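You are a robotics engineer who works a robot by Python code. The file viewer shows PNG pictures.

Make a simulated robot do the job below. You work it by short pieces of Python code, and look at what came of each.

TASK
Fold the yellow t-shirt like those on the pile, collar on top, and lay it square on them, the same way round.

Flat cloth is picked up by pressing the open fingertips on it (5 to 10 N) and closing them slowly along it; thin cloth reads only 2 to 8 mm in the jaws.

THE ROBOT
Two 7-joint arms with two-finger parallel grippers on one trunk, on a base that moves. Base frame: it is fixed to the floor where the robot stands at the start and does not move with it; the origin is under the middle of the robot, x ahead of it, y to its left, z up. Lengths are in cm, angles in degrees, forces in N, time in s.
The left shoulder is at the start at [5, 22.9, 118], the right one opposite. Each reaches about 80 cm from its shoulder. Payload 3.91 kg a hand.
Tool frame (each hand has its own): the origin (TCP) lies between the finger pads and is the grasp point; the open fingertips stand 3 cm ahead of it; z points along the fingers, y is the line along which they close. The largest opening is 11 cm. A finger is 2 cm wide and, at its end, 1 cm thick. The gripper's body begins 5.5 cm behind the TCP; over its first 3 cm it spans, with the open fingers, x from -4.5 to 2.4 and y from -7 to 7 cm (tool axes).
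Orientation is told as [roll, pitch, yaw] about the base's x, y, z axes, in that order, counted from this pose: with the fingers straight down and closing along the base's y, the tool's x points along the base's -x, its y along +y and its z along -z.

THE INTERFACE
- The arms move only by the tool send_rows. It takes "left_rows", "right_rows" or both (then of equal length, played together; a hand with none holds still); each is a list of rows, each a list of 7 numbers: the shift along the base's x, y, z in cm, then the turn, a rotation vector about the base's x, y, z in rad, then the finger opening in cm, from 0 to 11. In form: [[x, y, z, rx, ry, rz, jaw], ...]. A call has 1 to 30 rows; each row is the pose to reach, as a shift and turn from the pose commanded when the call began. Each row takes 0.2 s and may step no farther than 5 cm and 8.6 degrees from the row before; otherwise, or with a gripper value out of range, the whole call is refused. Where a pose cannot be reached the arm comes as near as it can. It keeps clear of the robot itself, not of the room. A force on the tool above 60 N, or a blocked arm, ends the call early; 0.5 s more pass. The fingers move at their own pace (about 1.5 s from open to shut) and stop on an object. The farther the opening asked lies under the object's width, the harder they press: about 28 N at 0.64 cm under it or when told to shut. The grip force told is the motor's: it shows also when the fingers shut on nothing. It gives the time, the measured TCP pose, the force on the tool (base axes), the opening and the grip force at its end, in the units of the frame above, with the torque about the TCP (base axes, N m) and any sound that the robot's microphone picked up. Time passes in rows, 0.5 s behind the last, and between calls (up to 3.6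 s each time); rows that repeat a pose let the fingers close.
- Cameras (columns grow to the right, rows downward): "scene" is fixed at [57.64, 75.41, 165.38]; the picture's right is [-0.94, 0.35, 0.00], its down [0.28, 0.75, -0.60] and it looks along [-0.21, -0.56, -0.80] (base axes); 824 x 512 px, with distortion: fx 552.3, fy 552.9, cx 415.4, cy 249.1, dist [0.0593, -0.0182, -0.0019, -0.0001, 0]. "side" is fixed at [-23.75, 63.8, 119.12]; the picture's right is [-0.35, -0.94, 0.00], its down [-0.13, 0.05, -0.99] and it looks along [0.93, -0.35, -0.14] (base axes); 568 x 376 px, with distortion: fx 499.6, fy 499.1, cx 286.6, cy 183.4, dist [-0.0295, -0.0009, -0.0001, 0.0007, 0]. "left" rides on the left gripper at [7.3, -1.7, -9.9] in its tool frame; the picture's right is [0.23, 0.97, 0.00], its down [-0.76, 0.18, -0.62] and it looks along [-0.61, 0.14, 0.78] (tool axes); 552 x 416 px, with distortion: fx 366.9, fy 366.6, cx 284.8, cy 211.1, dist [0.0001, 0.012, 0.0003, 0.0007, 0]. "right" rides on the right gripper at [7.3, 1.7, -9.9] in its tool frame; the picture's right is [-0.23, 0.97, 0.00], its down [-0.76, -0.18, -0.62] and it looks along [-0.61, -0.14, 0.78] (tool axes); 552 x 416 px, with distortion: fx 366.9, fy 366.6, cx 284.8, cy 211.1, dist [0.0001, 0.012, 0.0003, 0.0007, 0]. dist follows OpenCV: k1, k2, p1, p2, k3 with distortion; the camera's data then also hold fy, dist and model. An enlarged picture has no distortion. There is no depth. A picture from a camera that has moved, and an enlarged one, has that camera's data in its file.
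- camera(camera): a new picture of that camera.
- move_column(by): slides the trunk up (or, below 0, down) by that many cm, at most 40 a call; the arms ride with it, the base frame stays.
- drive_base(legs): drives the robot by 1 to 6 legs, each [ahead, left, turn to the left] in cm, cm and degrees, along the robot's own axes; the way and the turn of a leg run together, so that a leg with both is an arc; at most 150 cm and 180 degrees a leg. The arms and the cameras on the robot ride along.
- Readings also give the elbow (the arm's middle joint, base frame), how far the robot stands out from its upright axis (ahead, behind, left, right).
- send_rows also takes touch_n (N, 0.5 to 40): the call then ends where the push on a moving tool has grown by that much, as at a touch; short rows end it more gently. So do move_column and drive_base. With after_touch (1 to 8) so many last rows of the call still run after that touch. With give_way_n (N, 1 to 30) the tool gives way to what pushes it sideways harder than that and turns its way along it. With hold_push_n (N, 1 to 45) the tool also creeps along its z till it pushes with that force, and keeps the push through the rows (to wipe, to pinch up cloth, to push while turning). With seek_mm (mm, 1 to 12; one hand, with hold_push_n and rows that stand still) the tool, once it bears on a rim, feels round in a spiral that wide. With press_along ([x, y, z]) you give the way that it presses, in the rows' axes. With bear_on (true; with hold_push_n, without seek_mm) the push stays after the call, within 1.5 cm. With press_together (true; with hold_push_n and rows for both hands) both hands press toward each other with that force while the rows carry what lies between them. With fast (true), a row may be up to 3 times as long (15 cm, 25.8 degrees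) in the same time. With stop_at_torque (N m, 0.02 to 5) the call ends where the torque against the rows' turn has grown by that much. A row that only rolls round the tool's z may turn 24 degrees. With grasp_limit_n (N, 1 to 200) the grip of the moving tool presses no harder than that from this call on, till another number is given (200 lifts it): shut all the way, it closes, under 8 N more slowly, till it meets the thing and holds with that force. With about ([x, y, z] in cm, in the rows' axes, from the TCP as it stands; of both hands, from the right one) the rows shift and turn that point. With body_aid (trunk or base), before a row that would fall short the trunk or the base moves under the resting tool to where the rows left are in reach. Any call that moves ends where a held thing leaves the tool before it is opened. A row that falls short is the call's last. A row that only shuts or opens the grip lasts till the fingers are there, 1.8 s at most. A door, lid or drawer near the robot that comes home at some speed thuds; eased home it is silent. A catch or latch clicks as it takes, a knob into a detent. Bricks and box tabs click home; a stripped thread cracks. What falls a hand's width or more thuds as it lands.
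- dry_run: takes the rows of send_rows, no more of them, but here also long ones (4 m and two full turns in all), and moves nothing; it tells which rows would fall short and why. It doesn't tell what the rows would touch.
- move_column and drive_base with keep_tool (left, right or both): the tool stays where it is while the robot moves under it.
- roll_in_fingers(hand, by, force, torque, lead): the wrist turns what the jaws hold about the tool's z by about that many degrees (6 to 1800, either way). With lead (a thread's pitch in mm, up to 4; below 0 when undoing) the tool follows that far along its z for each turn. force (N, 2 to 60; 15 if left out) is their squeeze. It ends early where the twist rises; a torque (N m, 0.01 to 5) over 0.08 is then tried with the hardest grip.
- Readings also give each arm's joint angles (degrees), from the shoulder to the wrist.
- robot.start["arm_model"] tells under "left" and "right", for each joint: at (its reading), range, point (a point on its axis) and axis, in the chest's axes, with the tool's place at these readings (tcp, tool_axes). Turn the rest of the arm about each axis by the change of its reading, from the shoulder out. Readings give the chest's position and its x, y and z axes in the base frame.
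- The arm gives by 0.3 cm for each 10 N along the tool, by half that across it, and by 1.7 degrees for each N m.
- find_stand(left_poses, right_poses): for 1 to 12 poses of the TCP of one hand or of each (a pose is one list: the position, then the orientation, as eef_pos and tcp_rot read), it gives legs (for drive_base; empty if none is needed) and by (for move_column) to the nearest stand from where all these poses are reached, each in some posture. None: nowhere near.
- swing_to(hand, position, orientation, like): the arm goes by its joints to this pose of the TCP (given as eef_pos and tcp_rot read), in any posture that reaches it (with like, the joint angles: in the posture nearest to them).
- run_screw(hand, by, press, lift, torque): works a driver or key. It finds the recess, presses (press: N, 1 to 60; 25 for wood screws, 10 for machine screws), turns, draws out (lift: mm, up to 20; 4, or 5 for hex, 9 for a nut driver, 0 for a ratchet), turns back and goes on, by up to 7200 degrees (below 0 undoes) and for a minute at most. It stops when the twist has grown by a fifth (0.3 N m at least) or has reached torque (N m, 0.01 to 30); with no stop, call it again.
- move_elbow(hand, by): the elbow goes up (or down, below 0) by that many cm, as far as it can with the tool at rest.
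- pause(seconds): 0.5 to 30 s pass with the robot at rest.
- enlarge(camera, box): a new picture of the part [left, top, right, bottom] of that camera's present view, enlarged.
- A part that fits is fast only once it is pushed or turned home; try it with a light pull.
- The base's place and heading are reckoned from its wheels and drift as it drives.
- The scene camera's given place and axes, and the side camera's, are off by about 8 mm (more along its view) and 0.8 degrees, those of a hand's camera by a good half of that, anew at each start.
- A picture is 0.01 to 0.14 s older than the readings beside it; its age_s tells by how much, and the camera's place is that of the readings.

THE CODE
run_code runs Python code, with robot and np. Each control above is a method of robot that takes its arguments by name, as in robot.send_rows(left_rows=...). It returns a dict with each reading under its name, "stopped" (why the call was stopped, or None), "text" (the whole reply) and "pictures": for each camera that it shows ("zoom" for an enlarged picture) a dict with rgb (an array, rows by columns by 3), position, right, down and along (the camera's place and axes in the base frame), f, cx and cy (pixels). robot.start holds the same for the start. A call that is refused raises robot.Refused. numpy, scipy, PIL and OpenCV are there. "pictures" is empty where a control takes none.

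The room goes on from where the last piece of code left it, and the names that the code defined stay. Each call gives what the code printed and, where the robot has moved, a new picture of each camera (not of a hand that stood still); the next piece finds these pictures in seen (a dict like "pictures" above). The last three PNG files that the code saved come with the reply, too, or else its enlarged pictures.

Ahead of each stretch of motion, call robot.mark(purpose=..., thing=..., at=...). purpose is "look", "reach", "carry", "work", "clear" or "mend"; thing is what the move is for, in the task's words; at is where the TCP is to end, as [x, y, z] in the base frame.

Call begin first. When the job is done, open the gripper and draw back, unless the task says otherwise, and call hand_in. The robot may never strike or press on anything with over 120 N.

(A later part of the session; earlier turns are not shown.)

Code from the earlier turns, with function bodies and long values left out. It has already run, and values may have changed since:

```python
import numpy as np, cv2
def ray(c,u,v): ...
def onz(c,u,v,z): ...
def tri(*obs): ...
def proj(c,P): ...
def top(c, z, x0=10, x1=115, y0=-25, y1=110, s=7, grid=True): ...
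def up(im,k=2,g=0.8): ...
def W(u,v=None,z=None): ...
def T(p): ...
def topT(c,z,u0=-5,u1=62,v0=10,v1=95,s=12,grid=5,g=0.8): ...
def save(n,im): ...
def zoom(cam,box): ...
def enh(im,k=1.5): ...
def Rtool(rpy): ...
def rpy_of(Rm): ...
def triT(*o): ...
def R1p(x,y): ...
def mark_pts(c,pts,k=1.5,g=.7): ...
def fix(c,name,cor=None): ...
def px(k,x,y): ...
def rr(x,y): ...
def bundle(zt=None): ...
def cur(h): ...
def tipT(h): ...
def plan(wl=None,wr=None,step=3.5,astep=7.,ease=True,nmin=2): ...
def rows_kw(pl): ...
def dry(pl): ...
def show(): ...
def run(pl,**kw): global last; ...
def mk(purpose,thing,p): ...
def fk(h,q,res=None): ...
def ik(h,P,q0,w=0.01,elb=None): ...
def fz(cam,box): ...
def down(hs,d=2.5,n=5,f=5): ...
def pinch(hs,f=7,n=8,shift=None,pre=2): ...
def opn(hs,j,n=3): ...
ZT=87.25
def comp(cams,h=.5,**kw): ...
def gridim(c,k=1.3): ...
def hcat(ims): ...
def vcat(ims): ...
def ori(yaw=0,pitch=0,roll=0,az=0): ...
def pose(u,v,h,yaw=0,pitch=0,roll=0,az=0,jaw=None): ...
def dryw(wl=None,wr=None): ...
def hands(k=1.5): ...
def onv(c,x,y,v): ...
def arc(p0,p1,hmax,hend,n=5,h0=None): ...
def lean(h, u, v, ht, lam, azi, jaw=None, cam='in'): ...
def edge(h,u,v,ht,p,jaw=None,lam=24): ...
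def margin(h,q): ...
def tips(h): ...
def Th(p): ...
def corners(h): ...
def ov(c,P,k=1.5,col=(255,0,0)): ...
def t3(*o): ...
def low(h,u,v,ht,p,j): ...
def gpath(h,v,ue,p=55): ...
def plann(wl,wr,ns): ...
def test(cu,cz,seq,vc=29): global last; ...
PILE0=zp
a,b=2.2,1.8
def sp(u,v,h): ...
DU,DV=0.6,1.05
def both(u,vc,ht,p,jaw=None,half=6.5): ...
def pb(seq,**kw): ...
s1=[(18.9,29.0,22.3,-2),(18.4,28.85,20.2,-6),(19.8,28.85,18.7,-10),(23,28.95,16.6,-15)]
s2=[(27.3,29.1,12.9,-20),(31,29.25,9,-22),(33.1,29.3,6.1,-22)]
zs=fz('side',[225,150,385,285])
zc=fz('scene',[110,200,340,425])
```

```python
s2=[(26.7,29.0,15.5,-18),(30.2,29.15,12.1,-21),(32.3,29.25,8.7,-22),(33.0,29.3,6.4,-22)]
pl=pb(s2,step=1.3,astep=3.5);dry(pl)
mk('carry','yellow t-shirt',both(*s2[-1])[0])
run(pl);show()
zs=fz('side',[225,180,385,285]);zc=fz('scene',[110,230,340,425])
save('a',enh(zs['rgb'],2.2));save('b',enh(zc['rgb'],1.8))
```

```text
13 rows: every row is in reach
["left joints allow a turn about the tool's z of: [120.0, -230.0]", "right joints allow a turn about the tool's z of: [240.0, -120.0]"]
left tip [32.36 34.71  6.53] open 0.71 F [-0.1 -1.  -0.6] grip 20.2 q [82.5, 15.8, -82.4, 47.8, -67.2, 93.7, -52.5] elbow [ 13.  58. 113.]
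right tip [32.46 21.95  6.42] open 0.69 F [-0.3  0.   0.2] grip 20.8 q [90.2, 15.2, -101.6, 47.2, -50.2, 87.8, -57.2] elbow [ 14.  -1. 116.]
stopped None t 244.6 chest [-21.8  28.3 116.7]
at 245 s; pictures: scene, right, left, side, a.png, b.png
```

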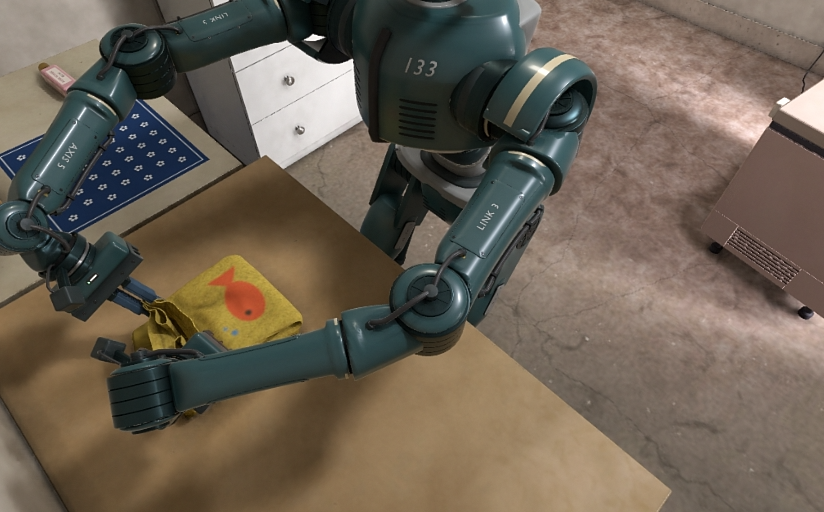

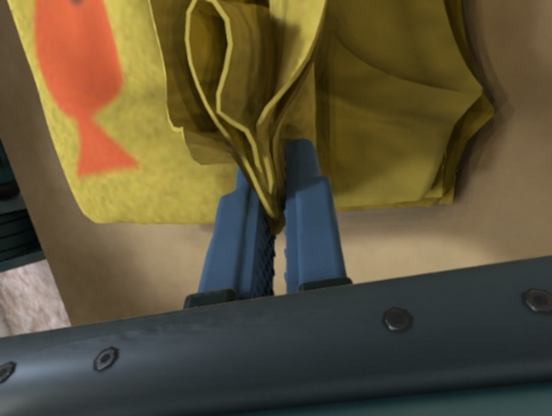

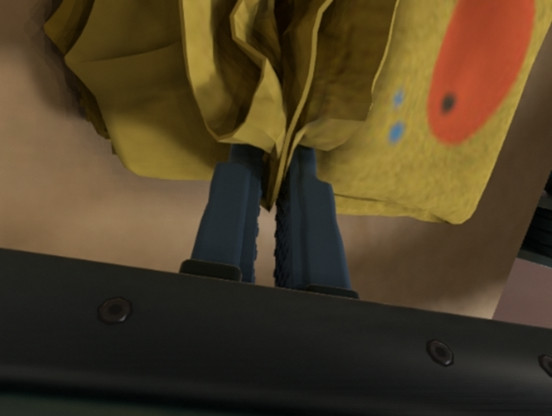

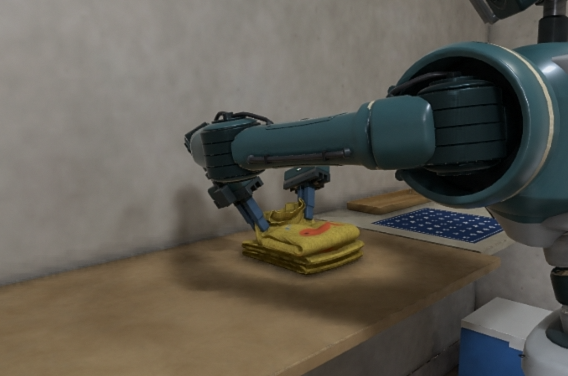

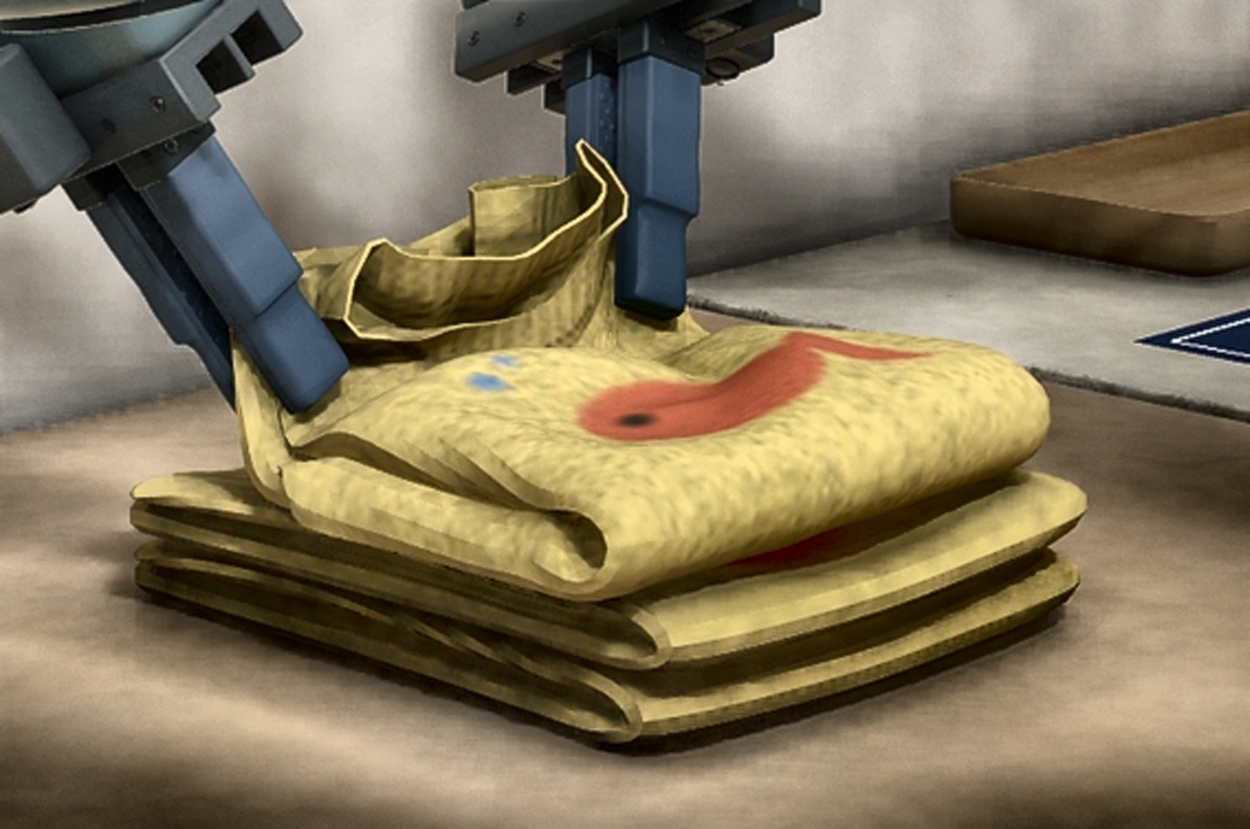

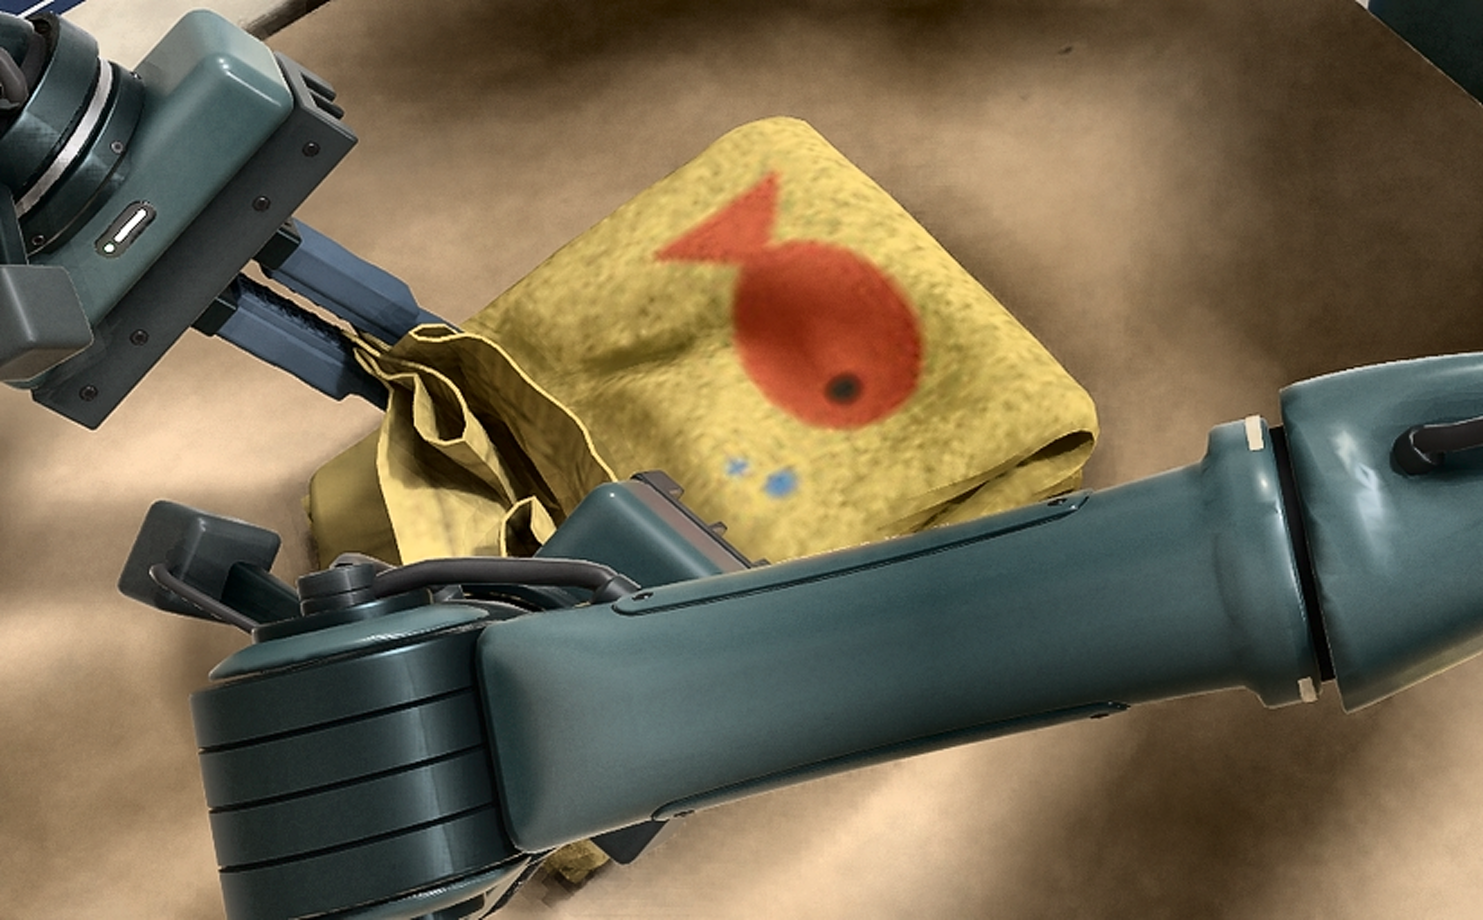

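```python
print('fold L',t3((zs,607/a,545/a),(zc,1095/b,437/b)))
print('fold R',t3((zs,1050/a,410/a),(zc,785/b,117/b)))
print('eye',t3((zs,635/a,420/a),(zc,844/b,388/b)))
print('bubble',t3((zs,485/a,381/a),(zc,779/b,483/b)))
print('tail',t3((zs,925/a,354/a),(zc,777/b,172/b)))
print('neck R',t3((zs,581/a,141/a),(zc,412/b,333/b)))
save('a',topT(zc,ZT+5.6,u0=12,u1=46,v0=14,v1=44,s=24,grid=2))
cl=fix(seen['left'],'left');cr=fix(seen['right'],'right')
save('c',hcat([enh(c['rgb'],1.5) for c in(cl,cr)]))
```

```text
fold L (array([19.37, 38.36,  5.81]), [0.05, 0.05])
fold R (array([19.1 , 21.22,  6.17]), [0.12, 0.12])
eye (array([24.17, 32.06,  6.93]), [0.08, 0.08])
bubble (array([27.68, 33.94,  7.69]), [0.1, 0.1])
tail (array([21.01, 24.24,  7.86]), [0.07, 0.07])
neck R (array([33.  , 24.79, 12.14]), [0.09, 0.09])
at 245 s; pictures: a.png, c.png
```

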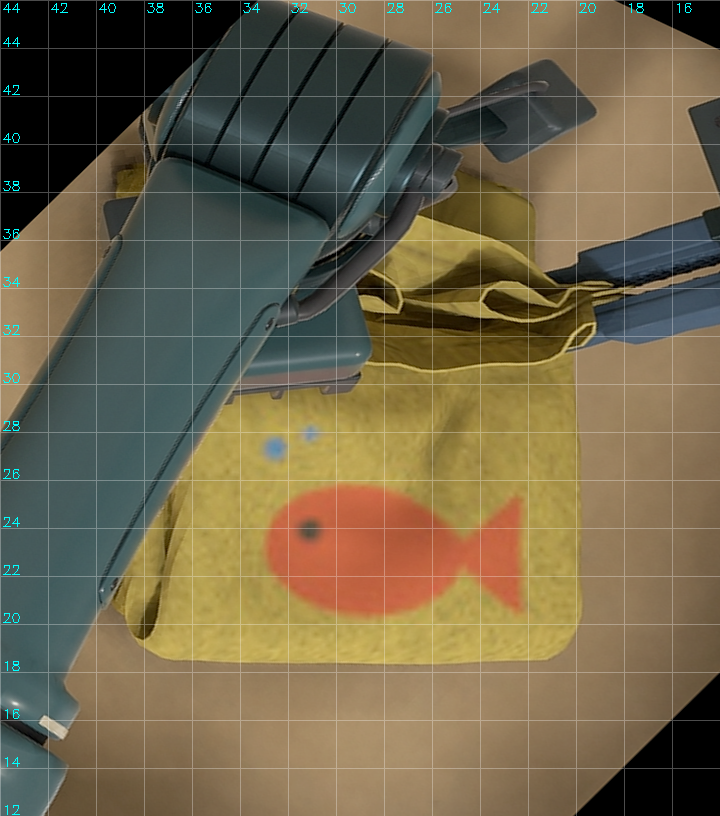

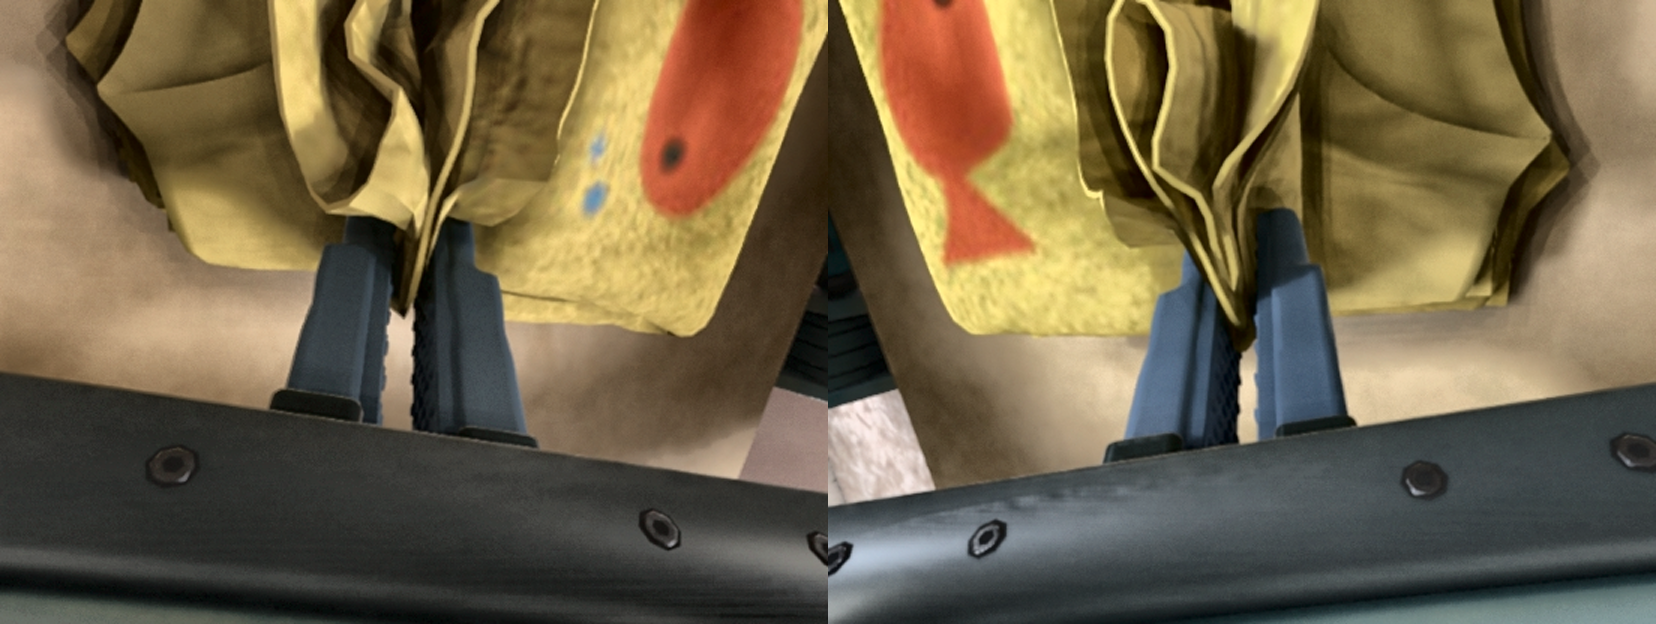

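```python
def nb(seq,**kw):
    return [ (u+j/2*np.cos(np.radians(p)),vc,ht+j/2*np.sin(np.radians(p)),p,j) for u,vc,ht,p,j in seq]
def pn(seq,ns):
    z=[both(*s) for s in nb(seq)];return plann([a for a,b in z],[b for a,b in z],ns)
seq=[(32.7,29.3,6.8,-17,3.0),(33.6,29.3,7.4,-9,7.0)]
pl=pn(seq,[3,5]);dry(pl)
dry(pn(seq+[(36,29.3,7.6,-5,7),(38.6,29.3,7.7,0,6),(39,29.3,14,10,5)],[3,5,3,3,4]))
mk('clear','yellow t-shirt',both(*nb(seq)[-1])[0])
run(pl);show()
zs=fz('side',[225,180,385,285]);zc=fz('scene',[110,230,340,425])
save('a',enh(zs['rgb'],2.2));save('b',enh(zc['rgb'],1.5))
```

```text
8 rows: every row is in reach
18 rows: every row is in reach
["left joints allow a turn about the tool's z of: [110.0, -230.0]", "right joints allow a turn about the tool's z of: [250.0, -110.0]"]
left tip [36.54 34.7   6.82] open 7.02 F [ 0.4 -1.  -0.7] grip 0.0 q [84.1, 16.5, -82.7, 49.5, -73.2, 85.0, -56.8] elbow [ 13.  58. 114.]
right tip [36.43 21.46  6.82] open 7.01 F [-0.2  0.4 -0.4] grip 0.1 q [92.6, 16.5, -103.5, 49.6, -54.1, 77.5, -60.7] elbow [ 13.  -1. 118.]
stopped None t 246.7 chest [-21.8  28.3 116.8]
at 247 s; pictures: scene, right, left, side, a.png, b.png
```

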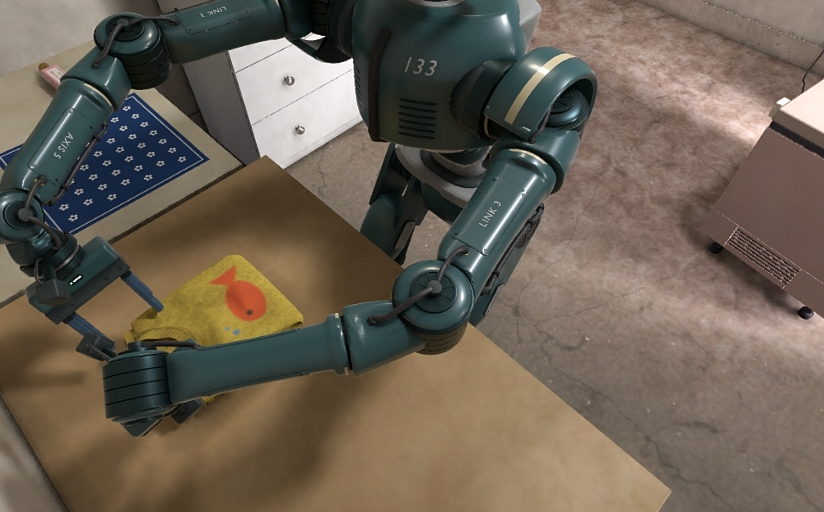

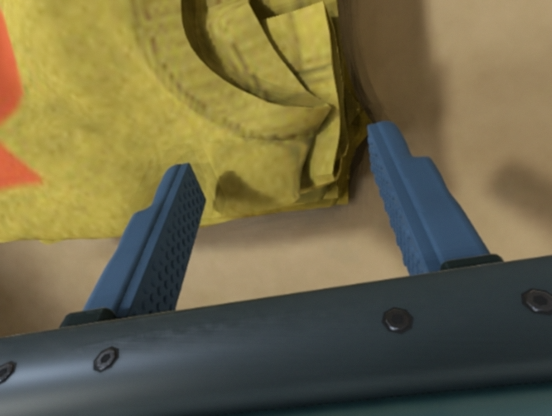

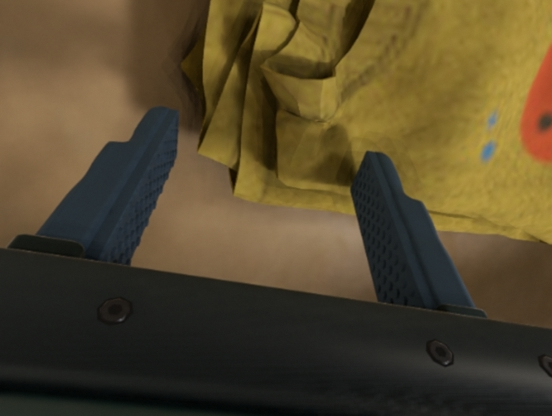

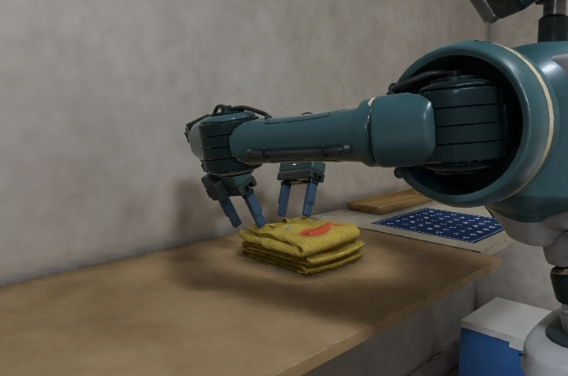

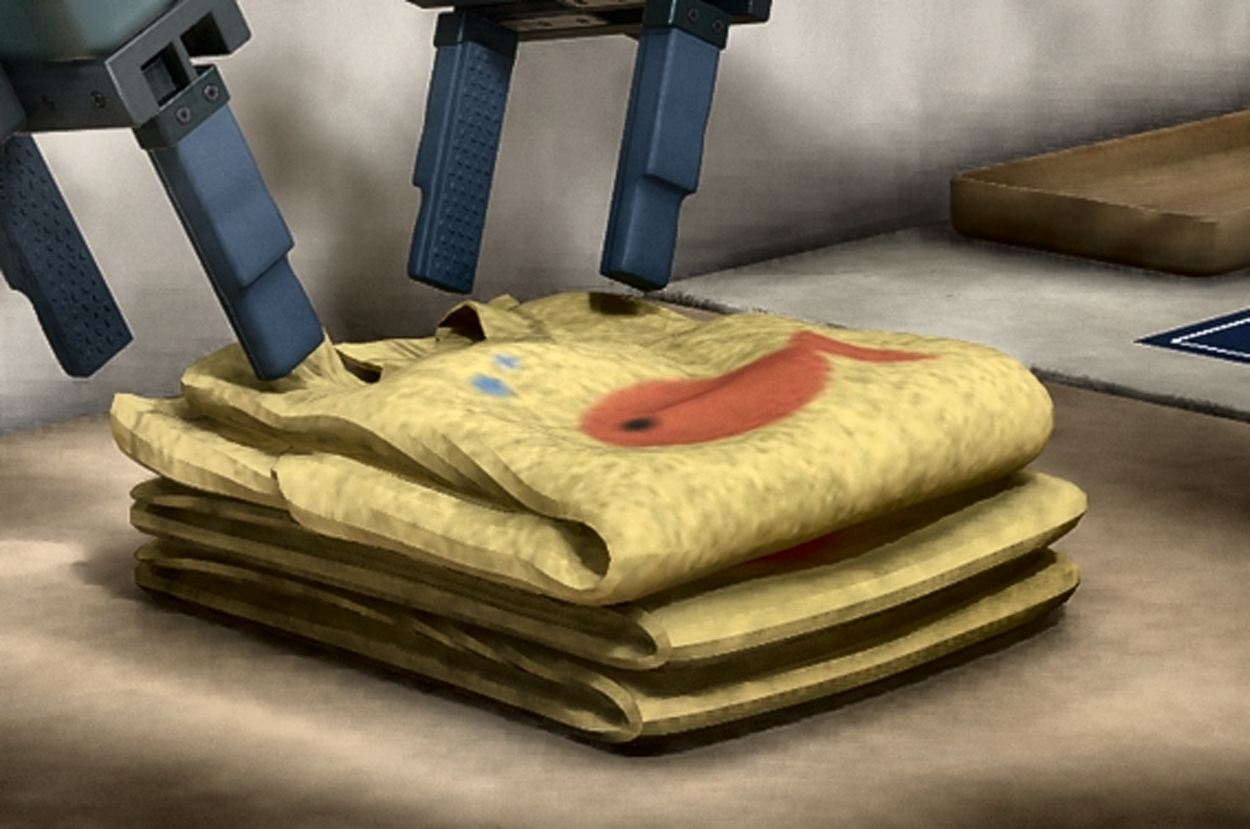

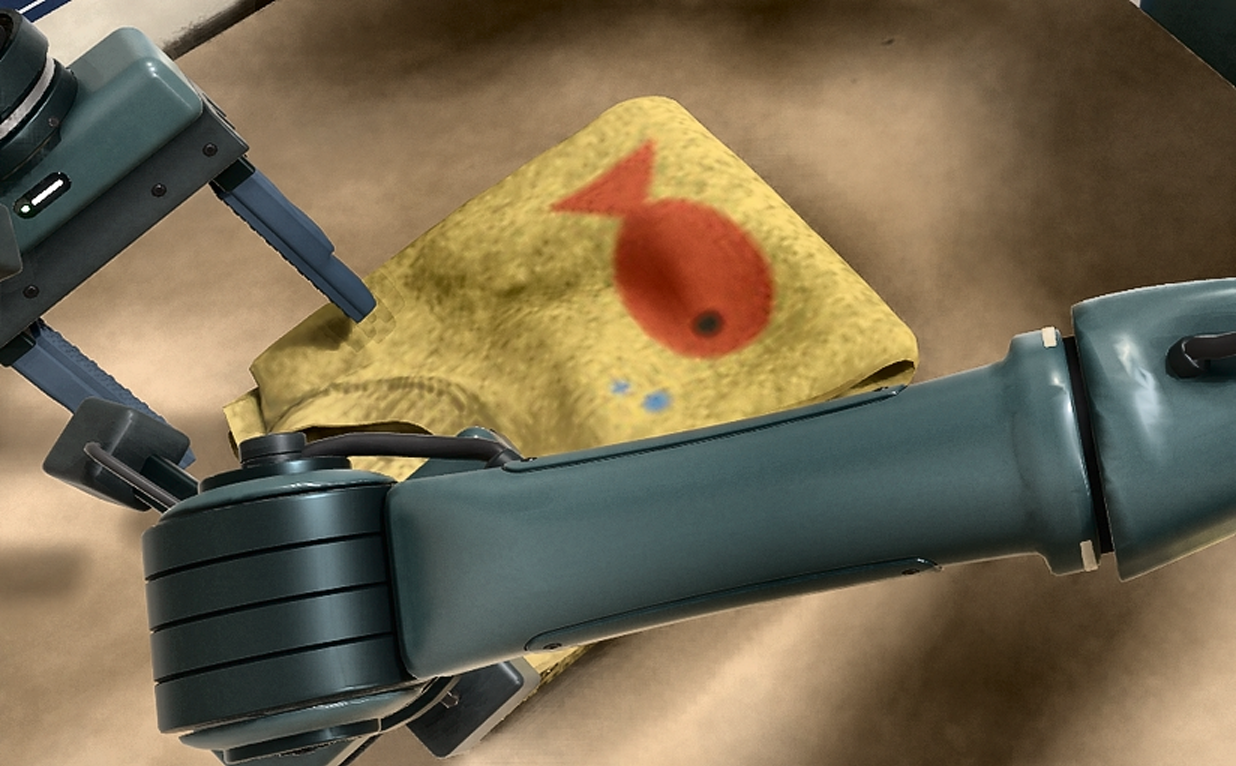

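```python
zl=fz('left',[160,0,440,211]);zr=fz('right',[130,0,410,211])
save('a',hcat([enh(zl['rgb'],1.5),enh(zr['rgb'],1.5)]))
cl=fix(seen['left'],'left');cr=fix(seen['right'],'right')
save('c',hcat([enh(topT(c,ZT+6,u0=24,u1=44,v0=v0,v1=v0+16,s=36,grid=2),1.) for c,v0 in((cl,26),(cr,15))]))
z2=fz('side',[232,205,302,255]);save('b',enh(z2['rgb'],2))
```

```text
at 247 s; pictures: a.png, c.png, b.png
```

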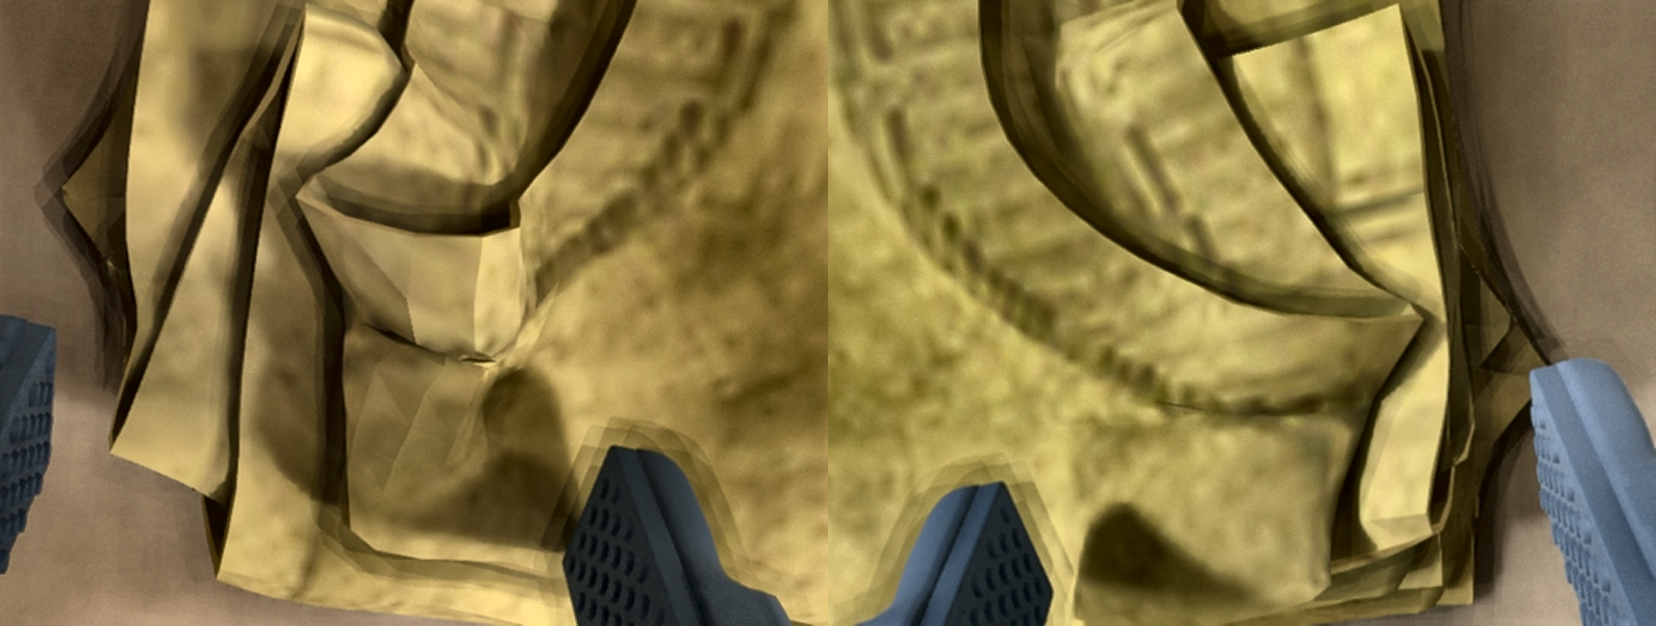

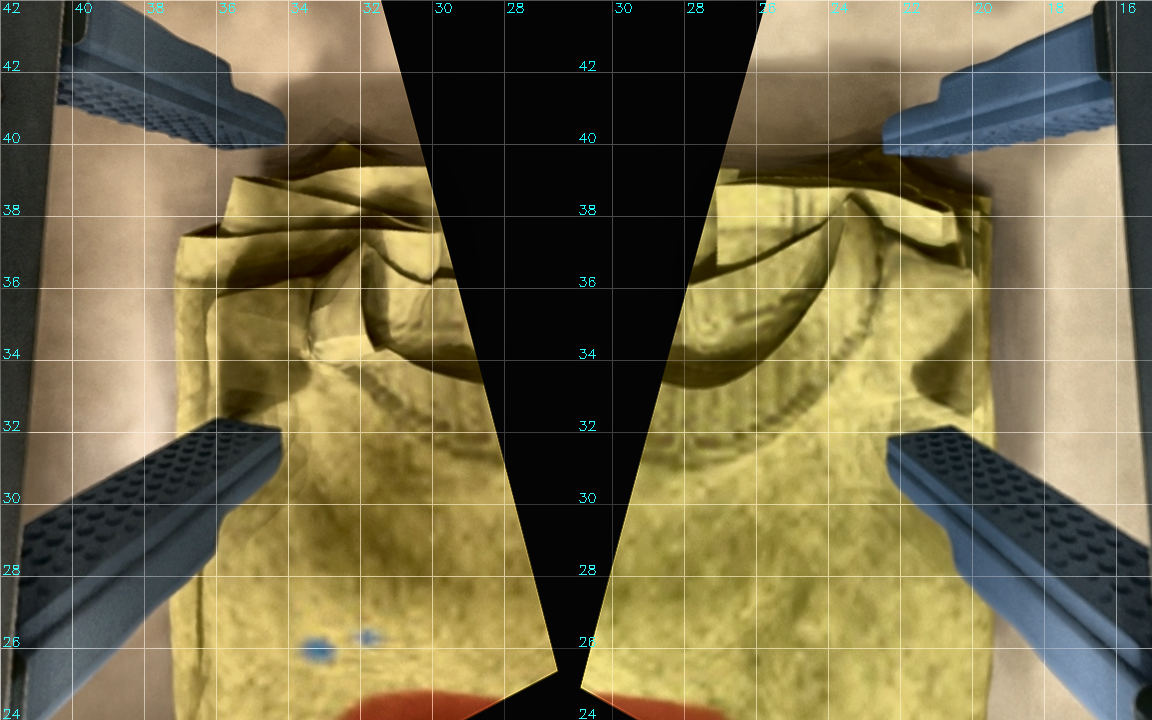

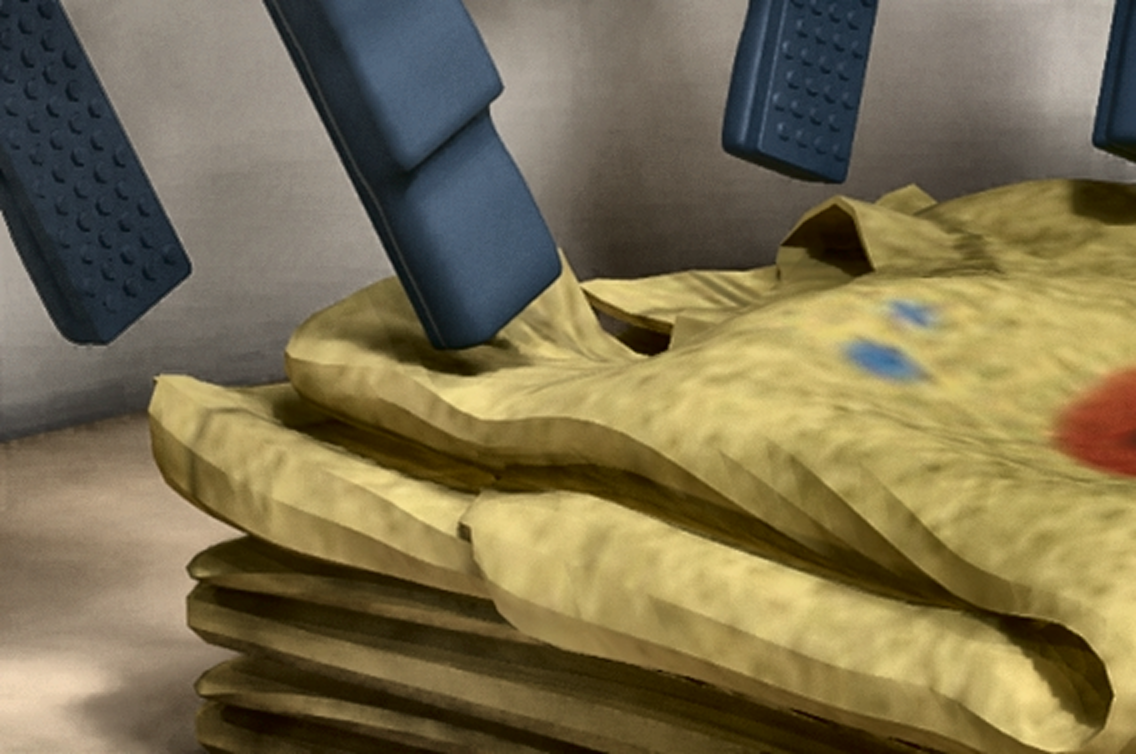

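```python
def nf(h,u,v,ht,p,j): return edge(h,u+j/2*np.cos(np.radians(p)),v,ht+j/2*np.sin(np.radians(p)),p,j)
wl=[nf('left',33.0,34.15,7.2,-3,7.5),nf('left',33.0,34.1,5.8,0,7.5),nf('left',34.4,34.8,5.7,0,7.5),nf('left',34.5,34.85,7.5,0,7.5),nf('left',33.5,35.2,11,3,7.5)]
wr=[nf('right',33.0,21.6,7.2,-3,7.5),nf('right',33.0,21.6,5.9,0,7.5),nf('right',33.9,21.5,5.8,0,7.5),nf('right',34.0,21.5,7.5,0,7.5),nf('right',33.2,21.1,11,3,7.5)]
pl=plann(wl,wr,[2,3,4,2,2]);dry(pl)
mk('work','yellow t-shirt',wl[2])
run(pl);show()
zs=fz('side',[225,180,385,285]);zc=fz('scene',[110,230,340,425])
save('a',enh(zs['rgb'],2.2));save('b',enh(zc['rgb'],1.5))
cl=fix(seen['left'],'left');cr=fix(seen['right'],'right')
save('c',hcat([enh(topT(c,ZT+6,u0=16,u1=44,v0=v0,v1=v0+16,s=30,grid=2),1.) for c,v0 in((cl,26),(cr,15))]))
```

```text
13 rows: every row is in reach
["left joints allow a turn about the tool's z of: [120.0, -230.0]", "right joints allow a turn about the tool's z of: [240.0, -120.0]"]
left tip [37.07 35.23 11.22] open 7.5 F [ 0.3 -0.3  0.5] grip 0.2 q [87.8, 24.5, -82.9, 65.6, -77.8, 77.1, -50.8] elbow [ 13.  62. 116.]
right tip [36.95 21.21 11.33] open 7.5 F [0.1 0.  0.3] grip 0.0 q [98.9, 24.4, -103.5, 66.3, -61.0, 67.2, -54.5] elbow [ 12.  -6. 121.]
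stopped None t 249.7 chest [-21.8  28.4 117. ]
at 250 s; pictures: scene, right, left, side, a.png, b.png, c.png
```

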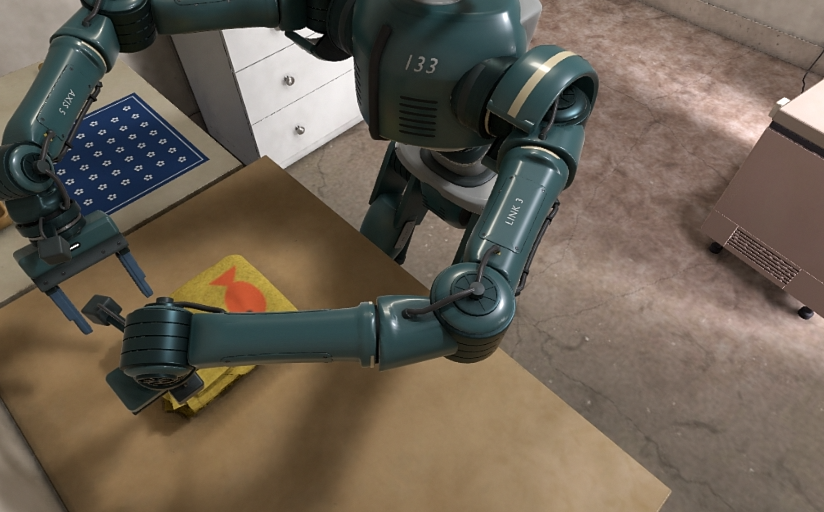

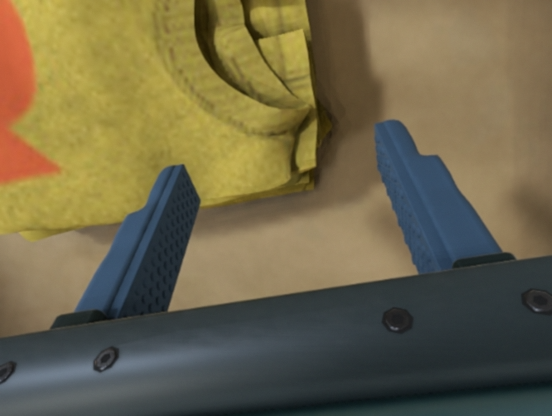

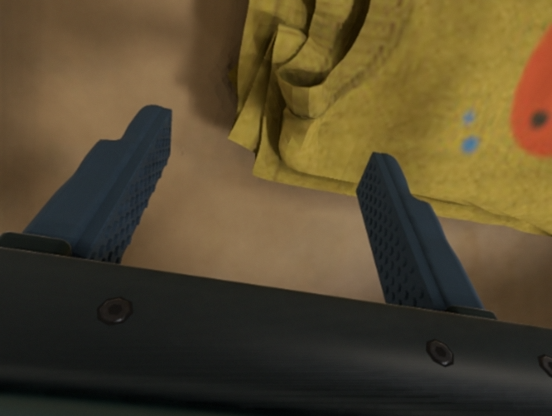

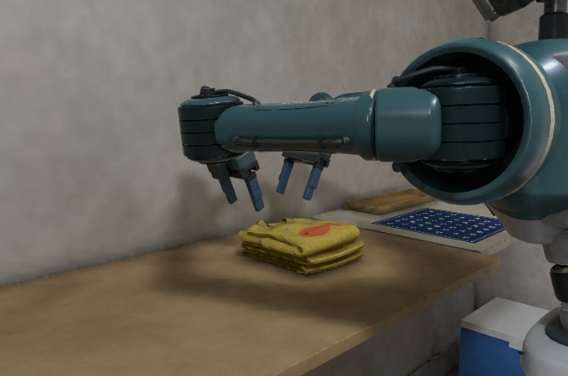

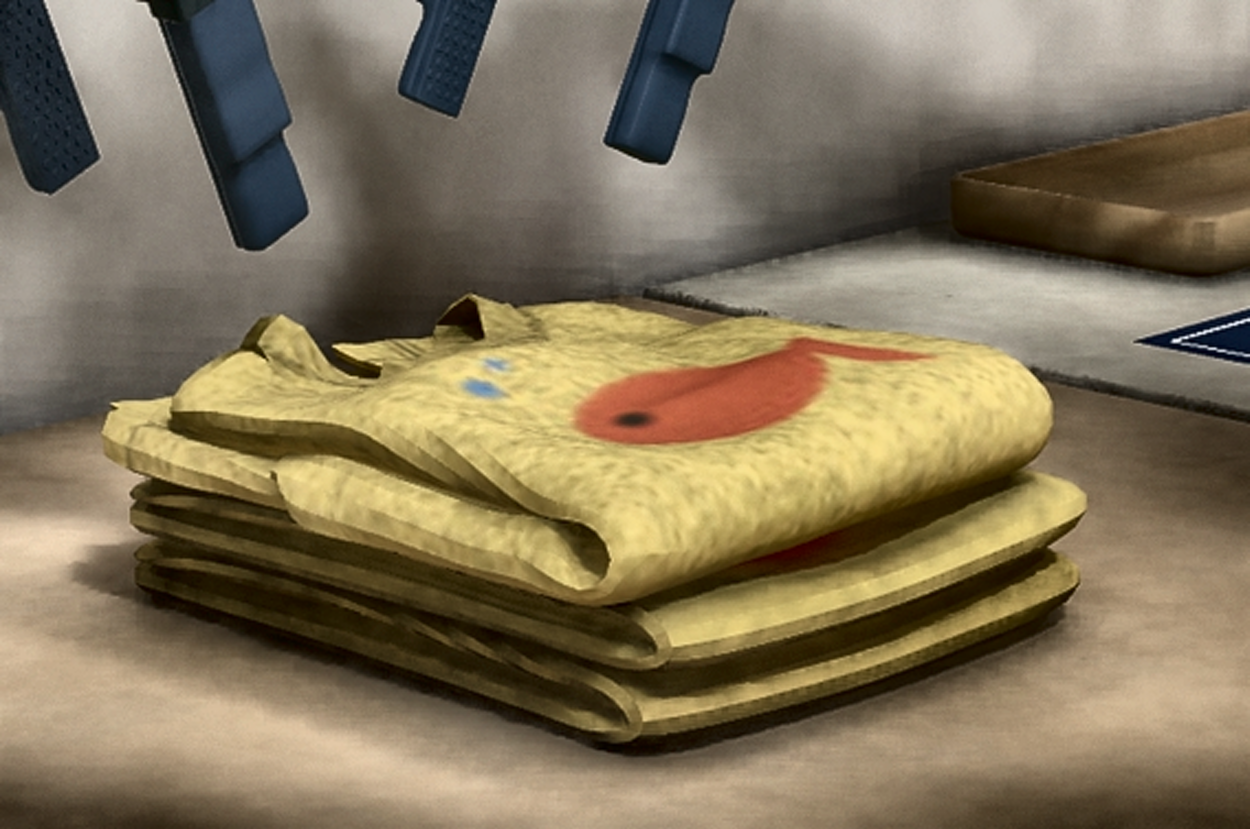

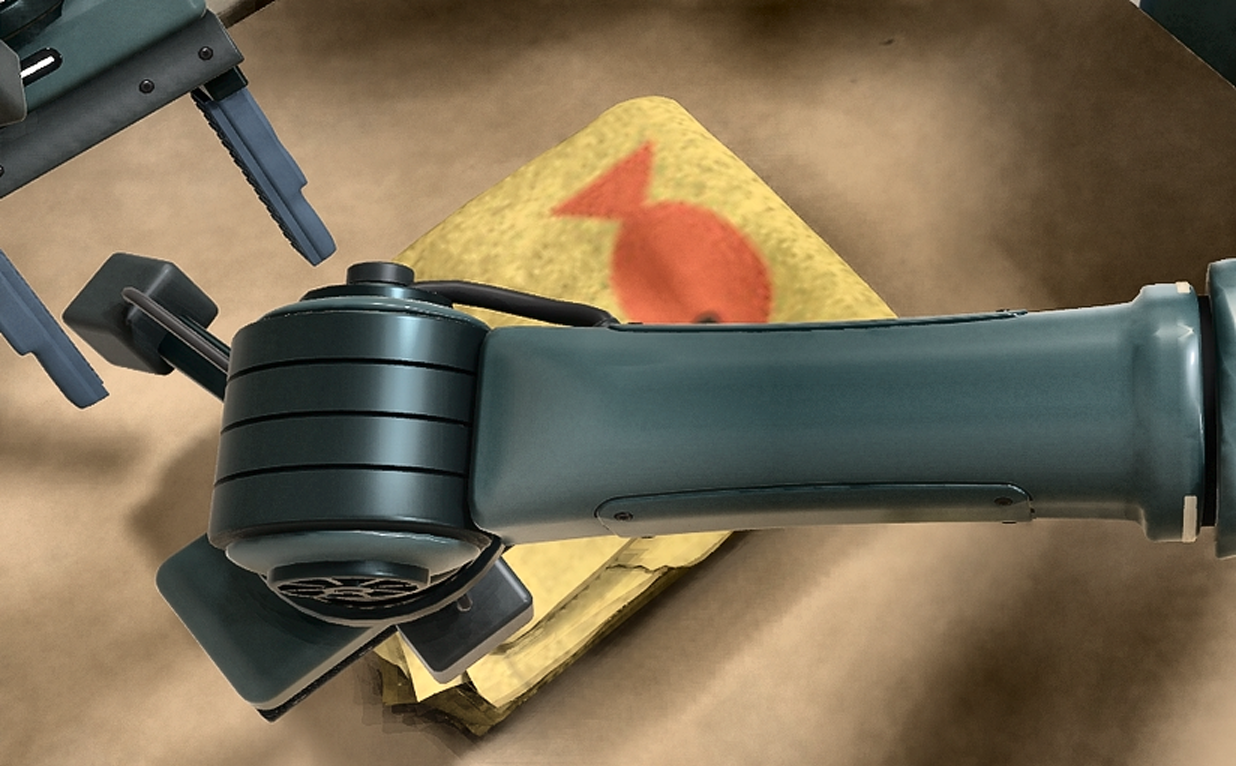

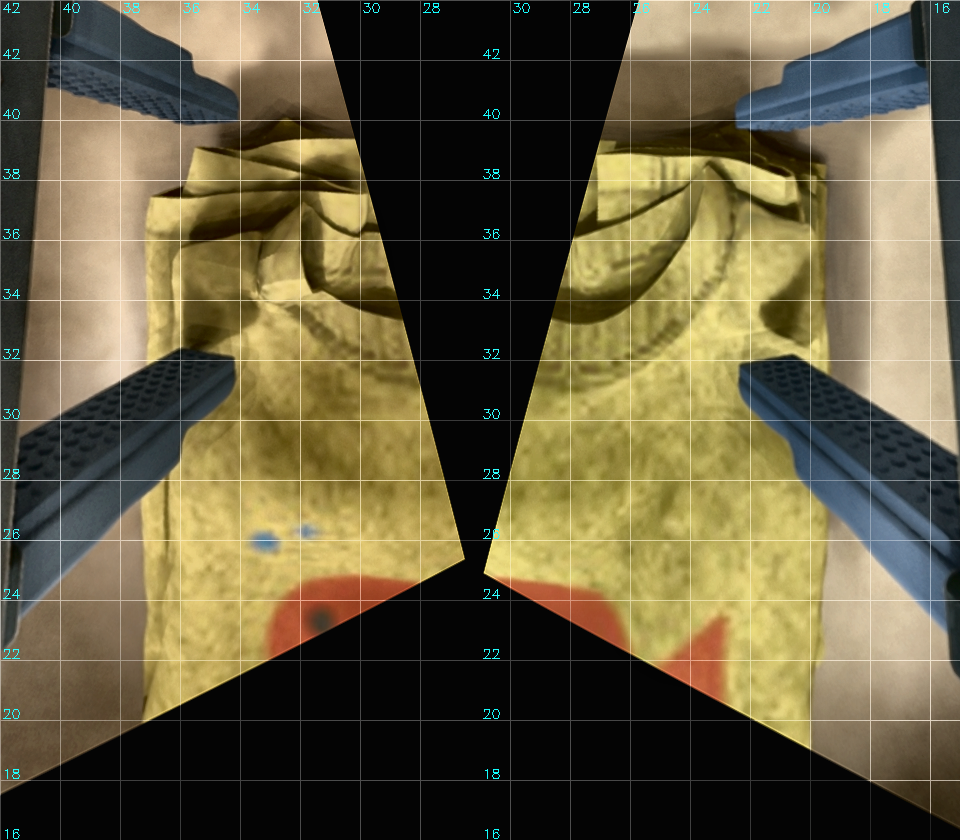

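```python
wl=[edge('left',33,37,17,5,7.5),edge('left',20,42,21,8,7.5,lam=20),edge('left',8,46,22,10,7.5,lam=16)]
wr=[edge('right',33,19.5,17,5,7.5),edge('right',20,14.5,21,8,7.5,lam=20),edge('right',8,11,22,10,7.5,lam=16)]
pl=plan(wl,wr,step=3.5);dry(pl)
mk('clear','yellow t-shirt',wl[-1])
run(pl);show()
zs=fz('side',[225,190,385,285]);zc=fz('scene',[110,240,330,430])
save('a',enh(zs['rgb'],2.0));save('b',enh(zc['rgb'],1.5))
save('c',hcat([topT(PILE0,ZT+3.7,u0=12,u1=46,v0=14,v1=44,s=22,grid=2),topT(zc,ZT+6.3,u0=12,u1=46,v0=14,v1=44,s=22,grid=2)]))
```

```text
11 rows: every row is in reach
["left joints allow a turn about the tool's z of: [160.0, -190.0]", "right joints allow a turn about the tool's z of: [200.0, -150.0]"]
left tip [ 8.03 45.95 21.89] open 7.5 F [-0.5  0.3 -0.1] grip 0.1 q [106.9, 68.8, -73.7, 139.6, -66.6, 87.0, -16.4] elbow [ -4.  79. 121.]
right tip [ 7.96 11.11 21.91] open 7.5 F [-0.3 -0.4 -0.6] grip 0.0 q [132.6, 68.1, -101.4, 139.3, -62.7, 78.2, -19.8] elbow [ -7. -22. 126.]
stopped None t 252.4 chest [-21.9  28.3 116.8]
at 252 s; pictures: scene, right, left, side, a.png, b.png, c.png
```

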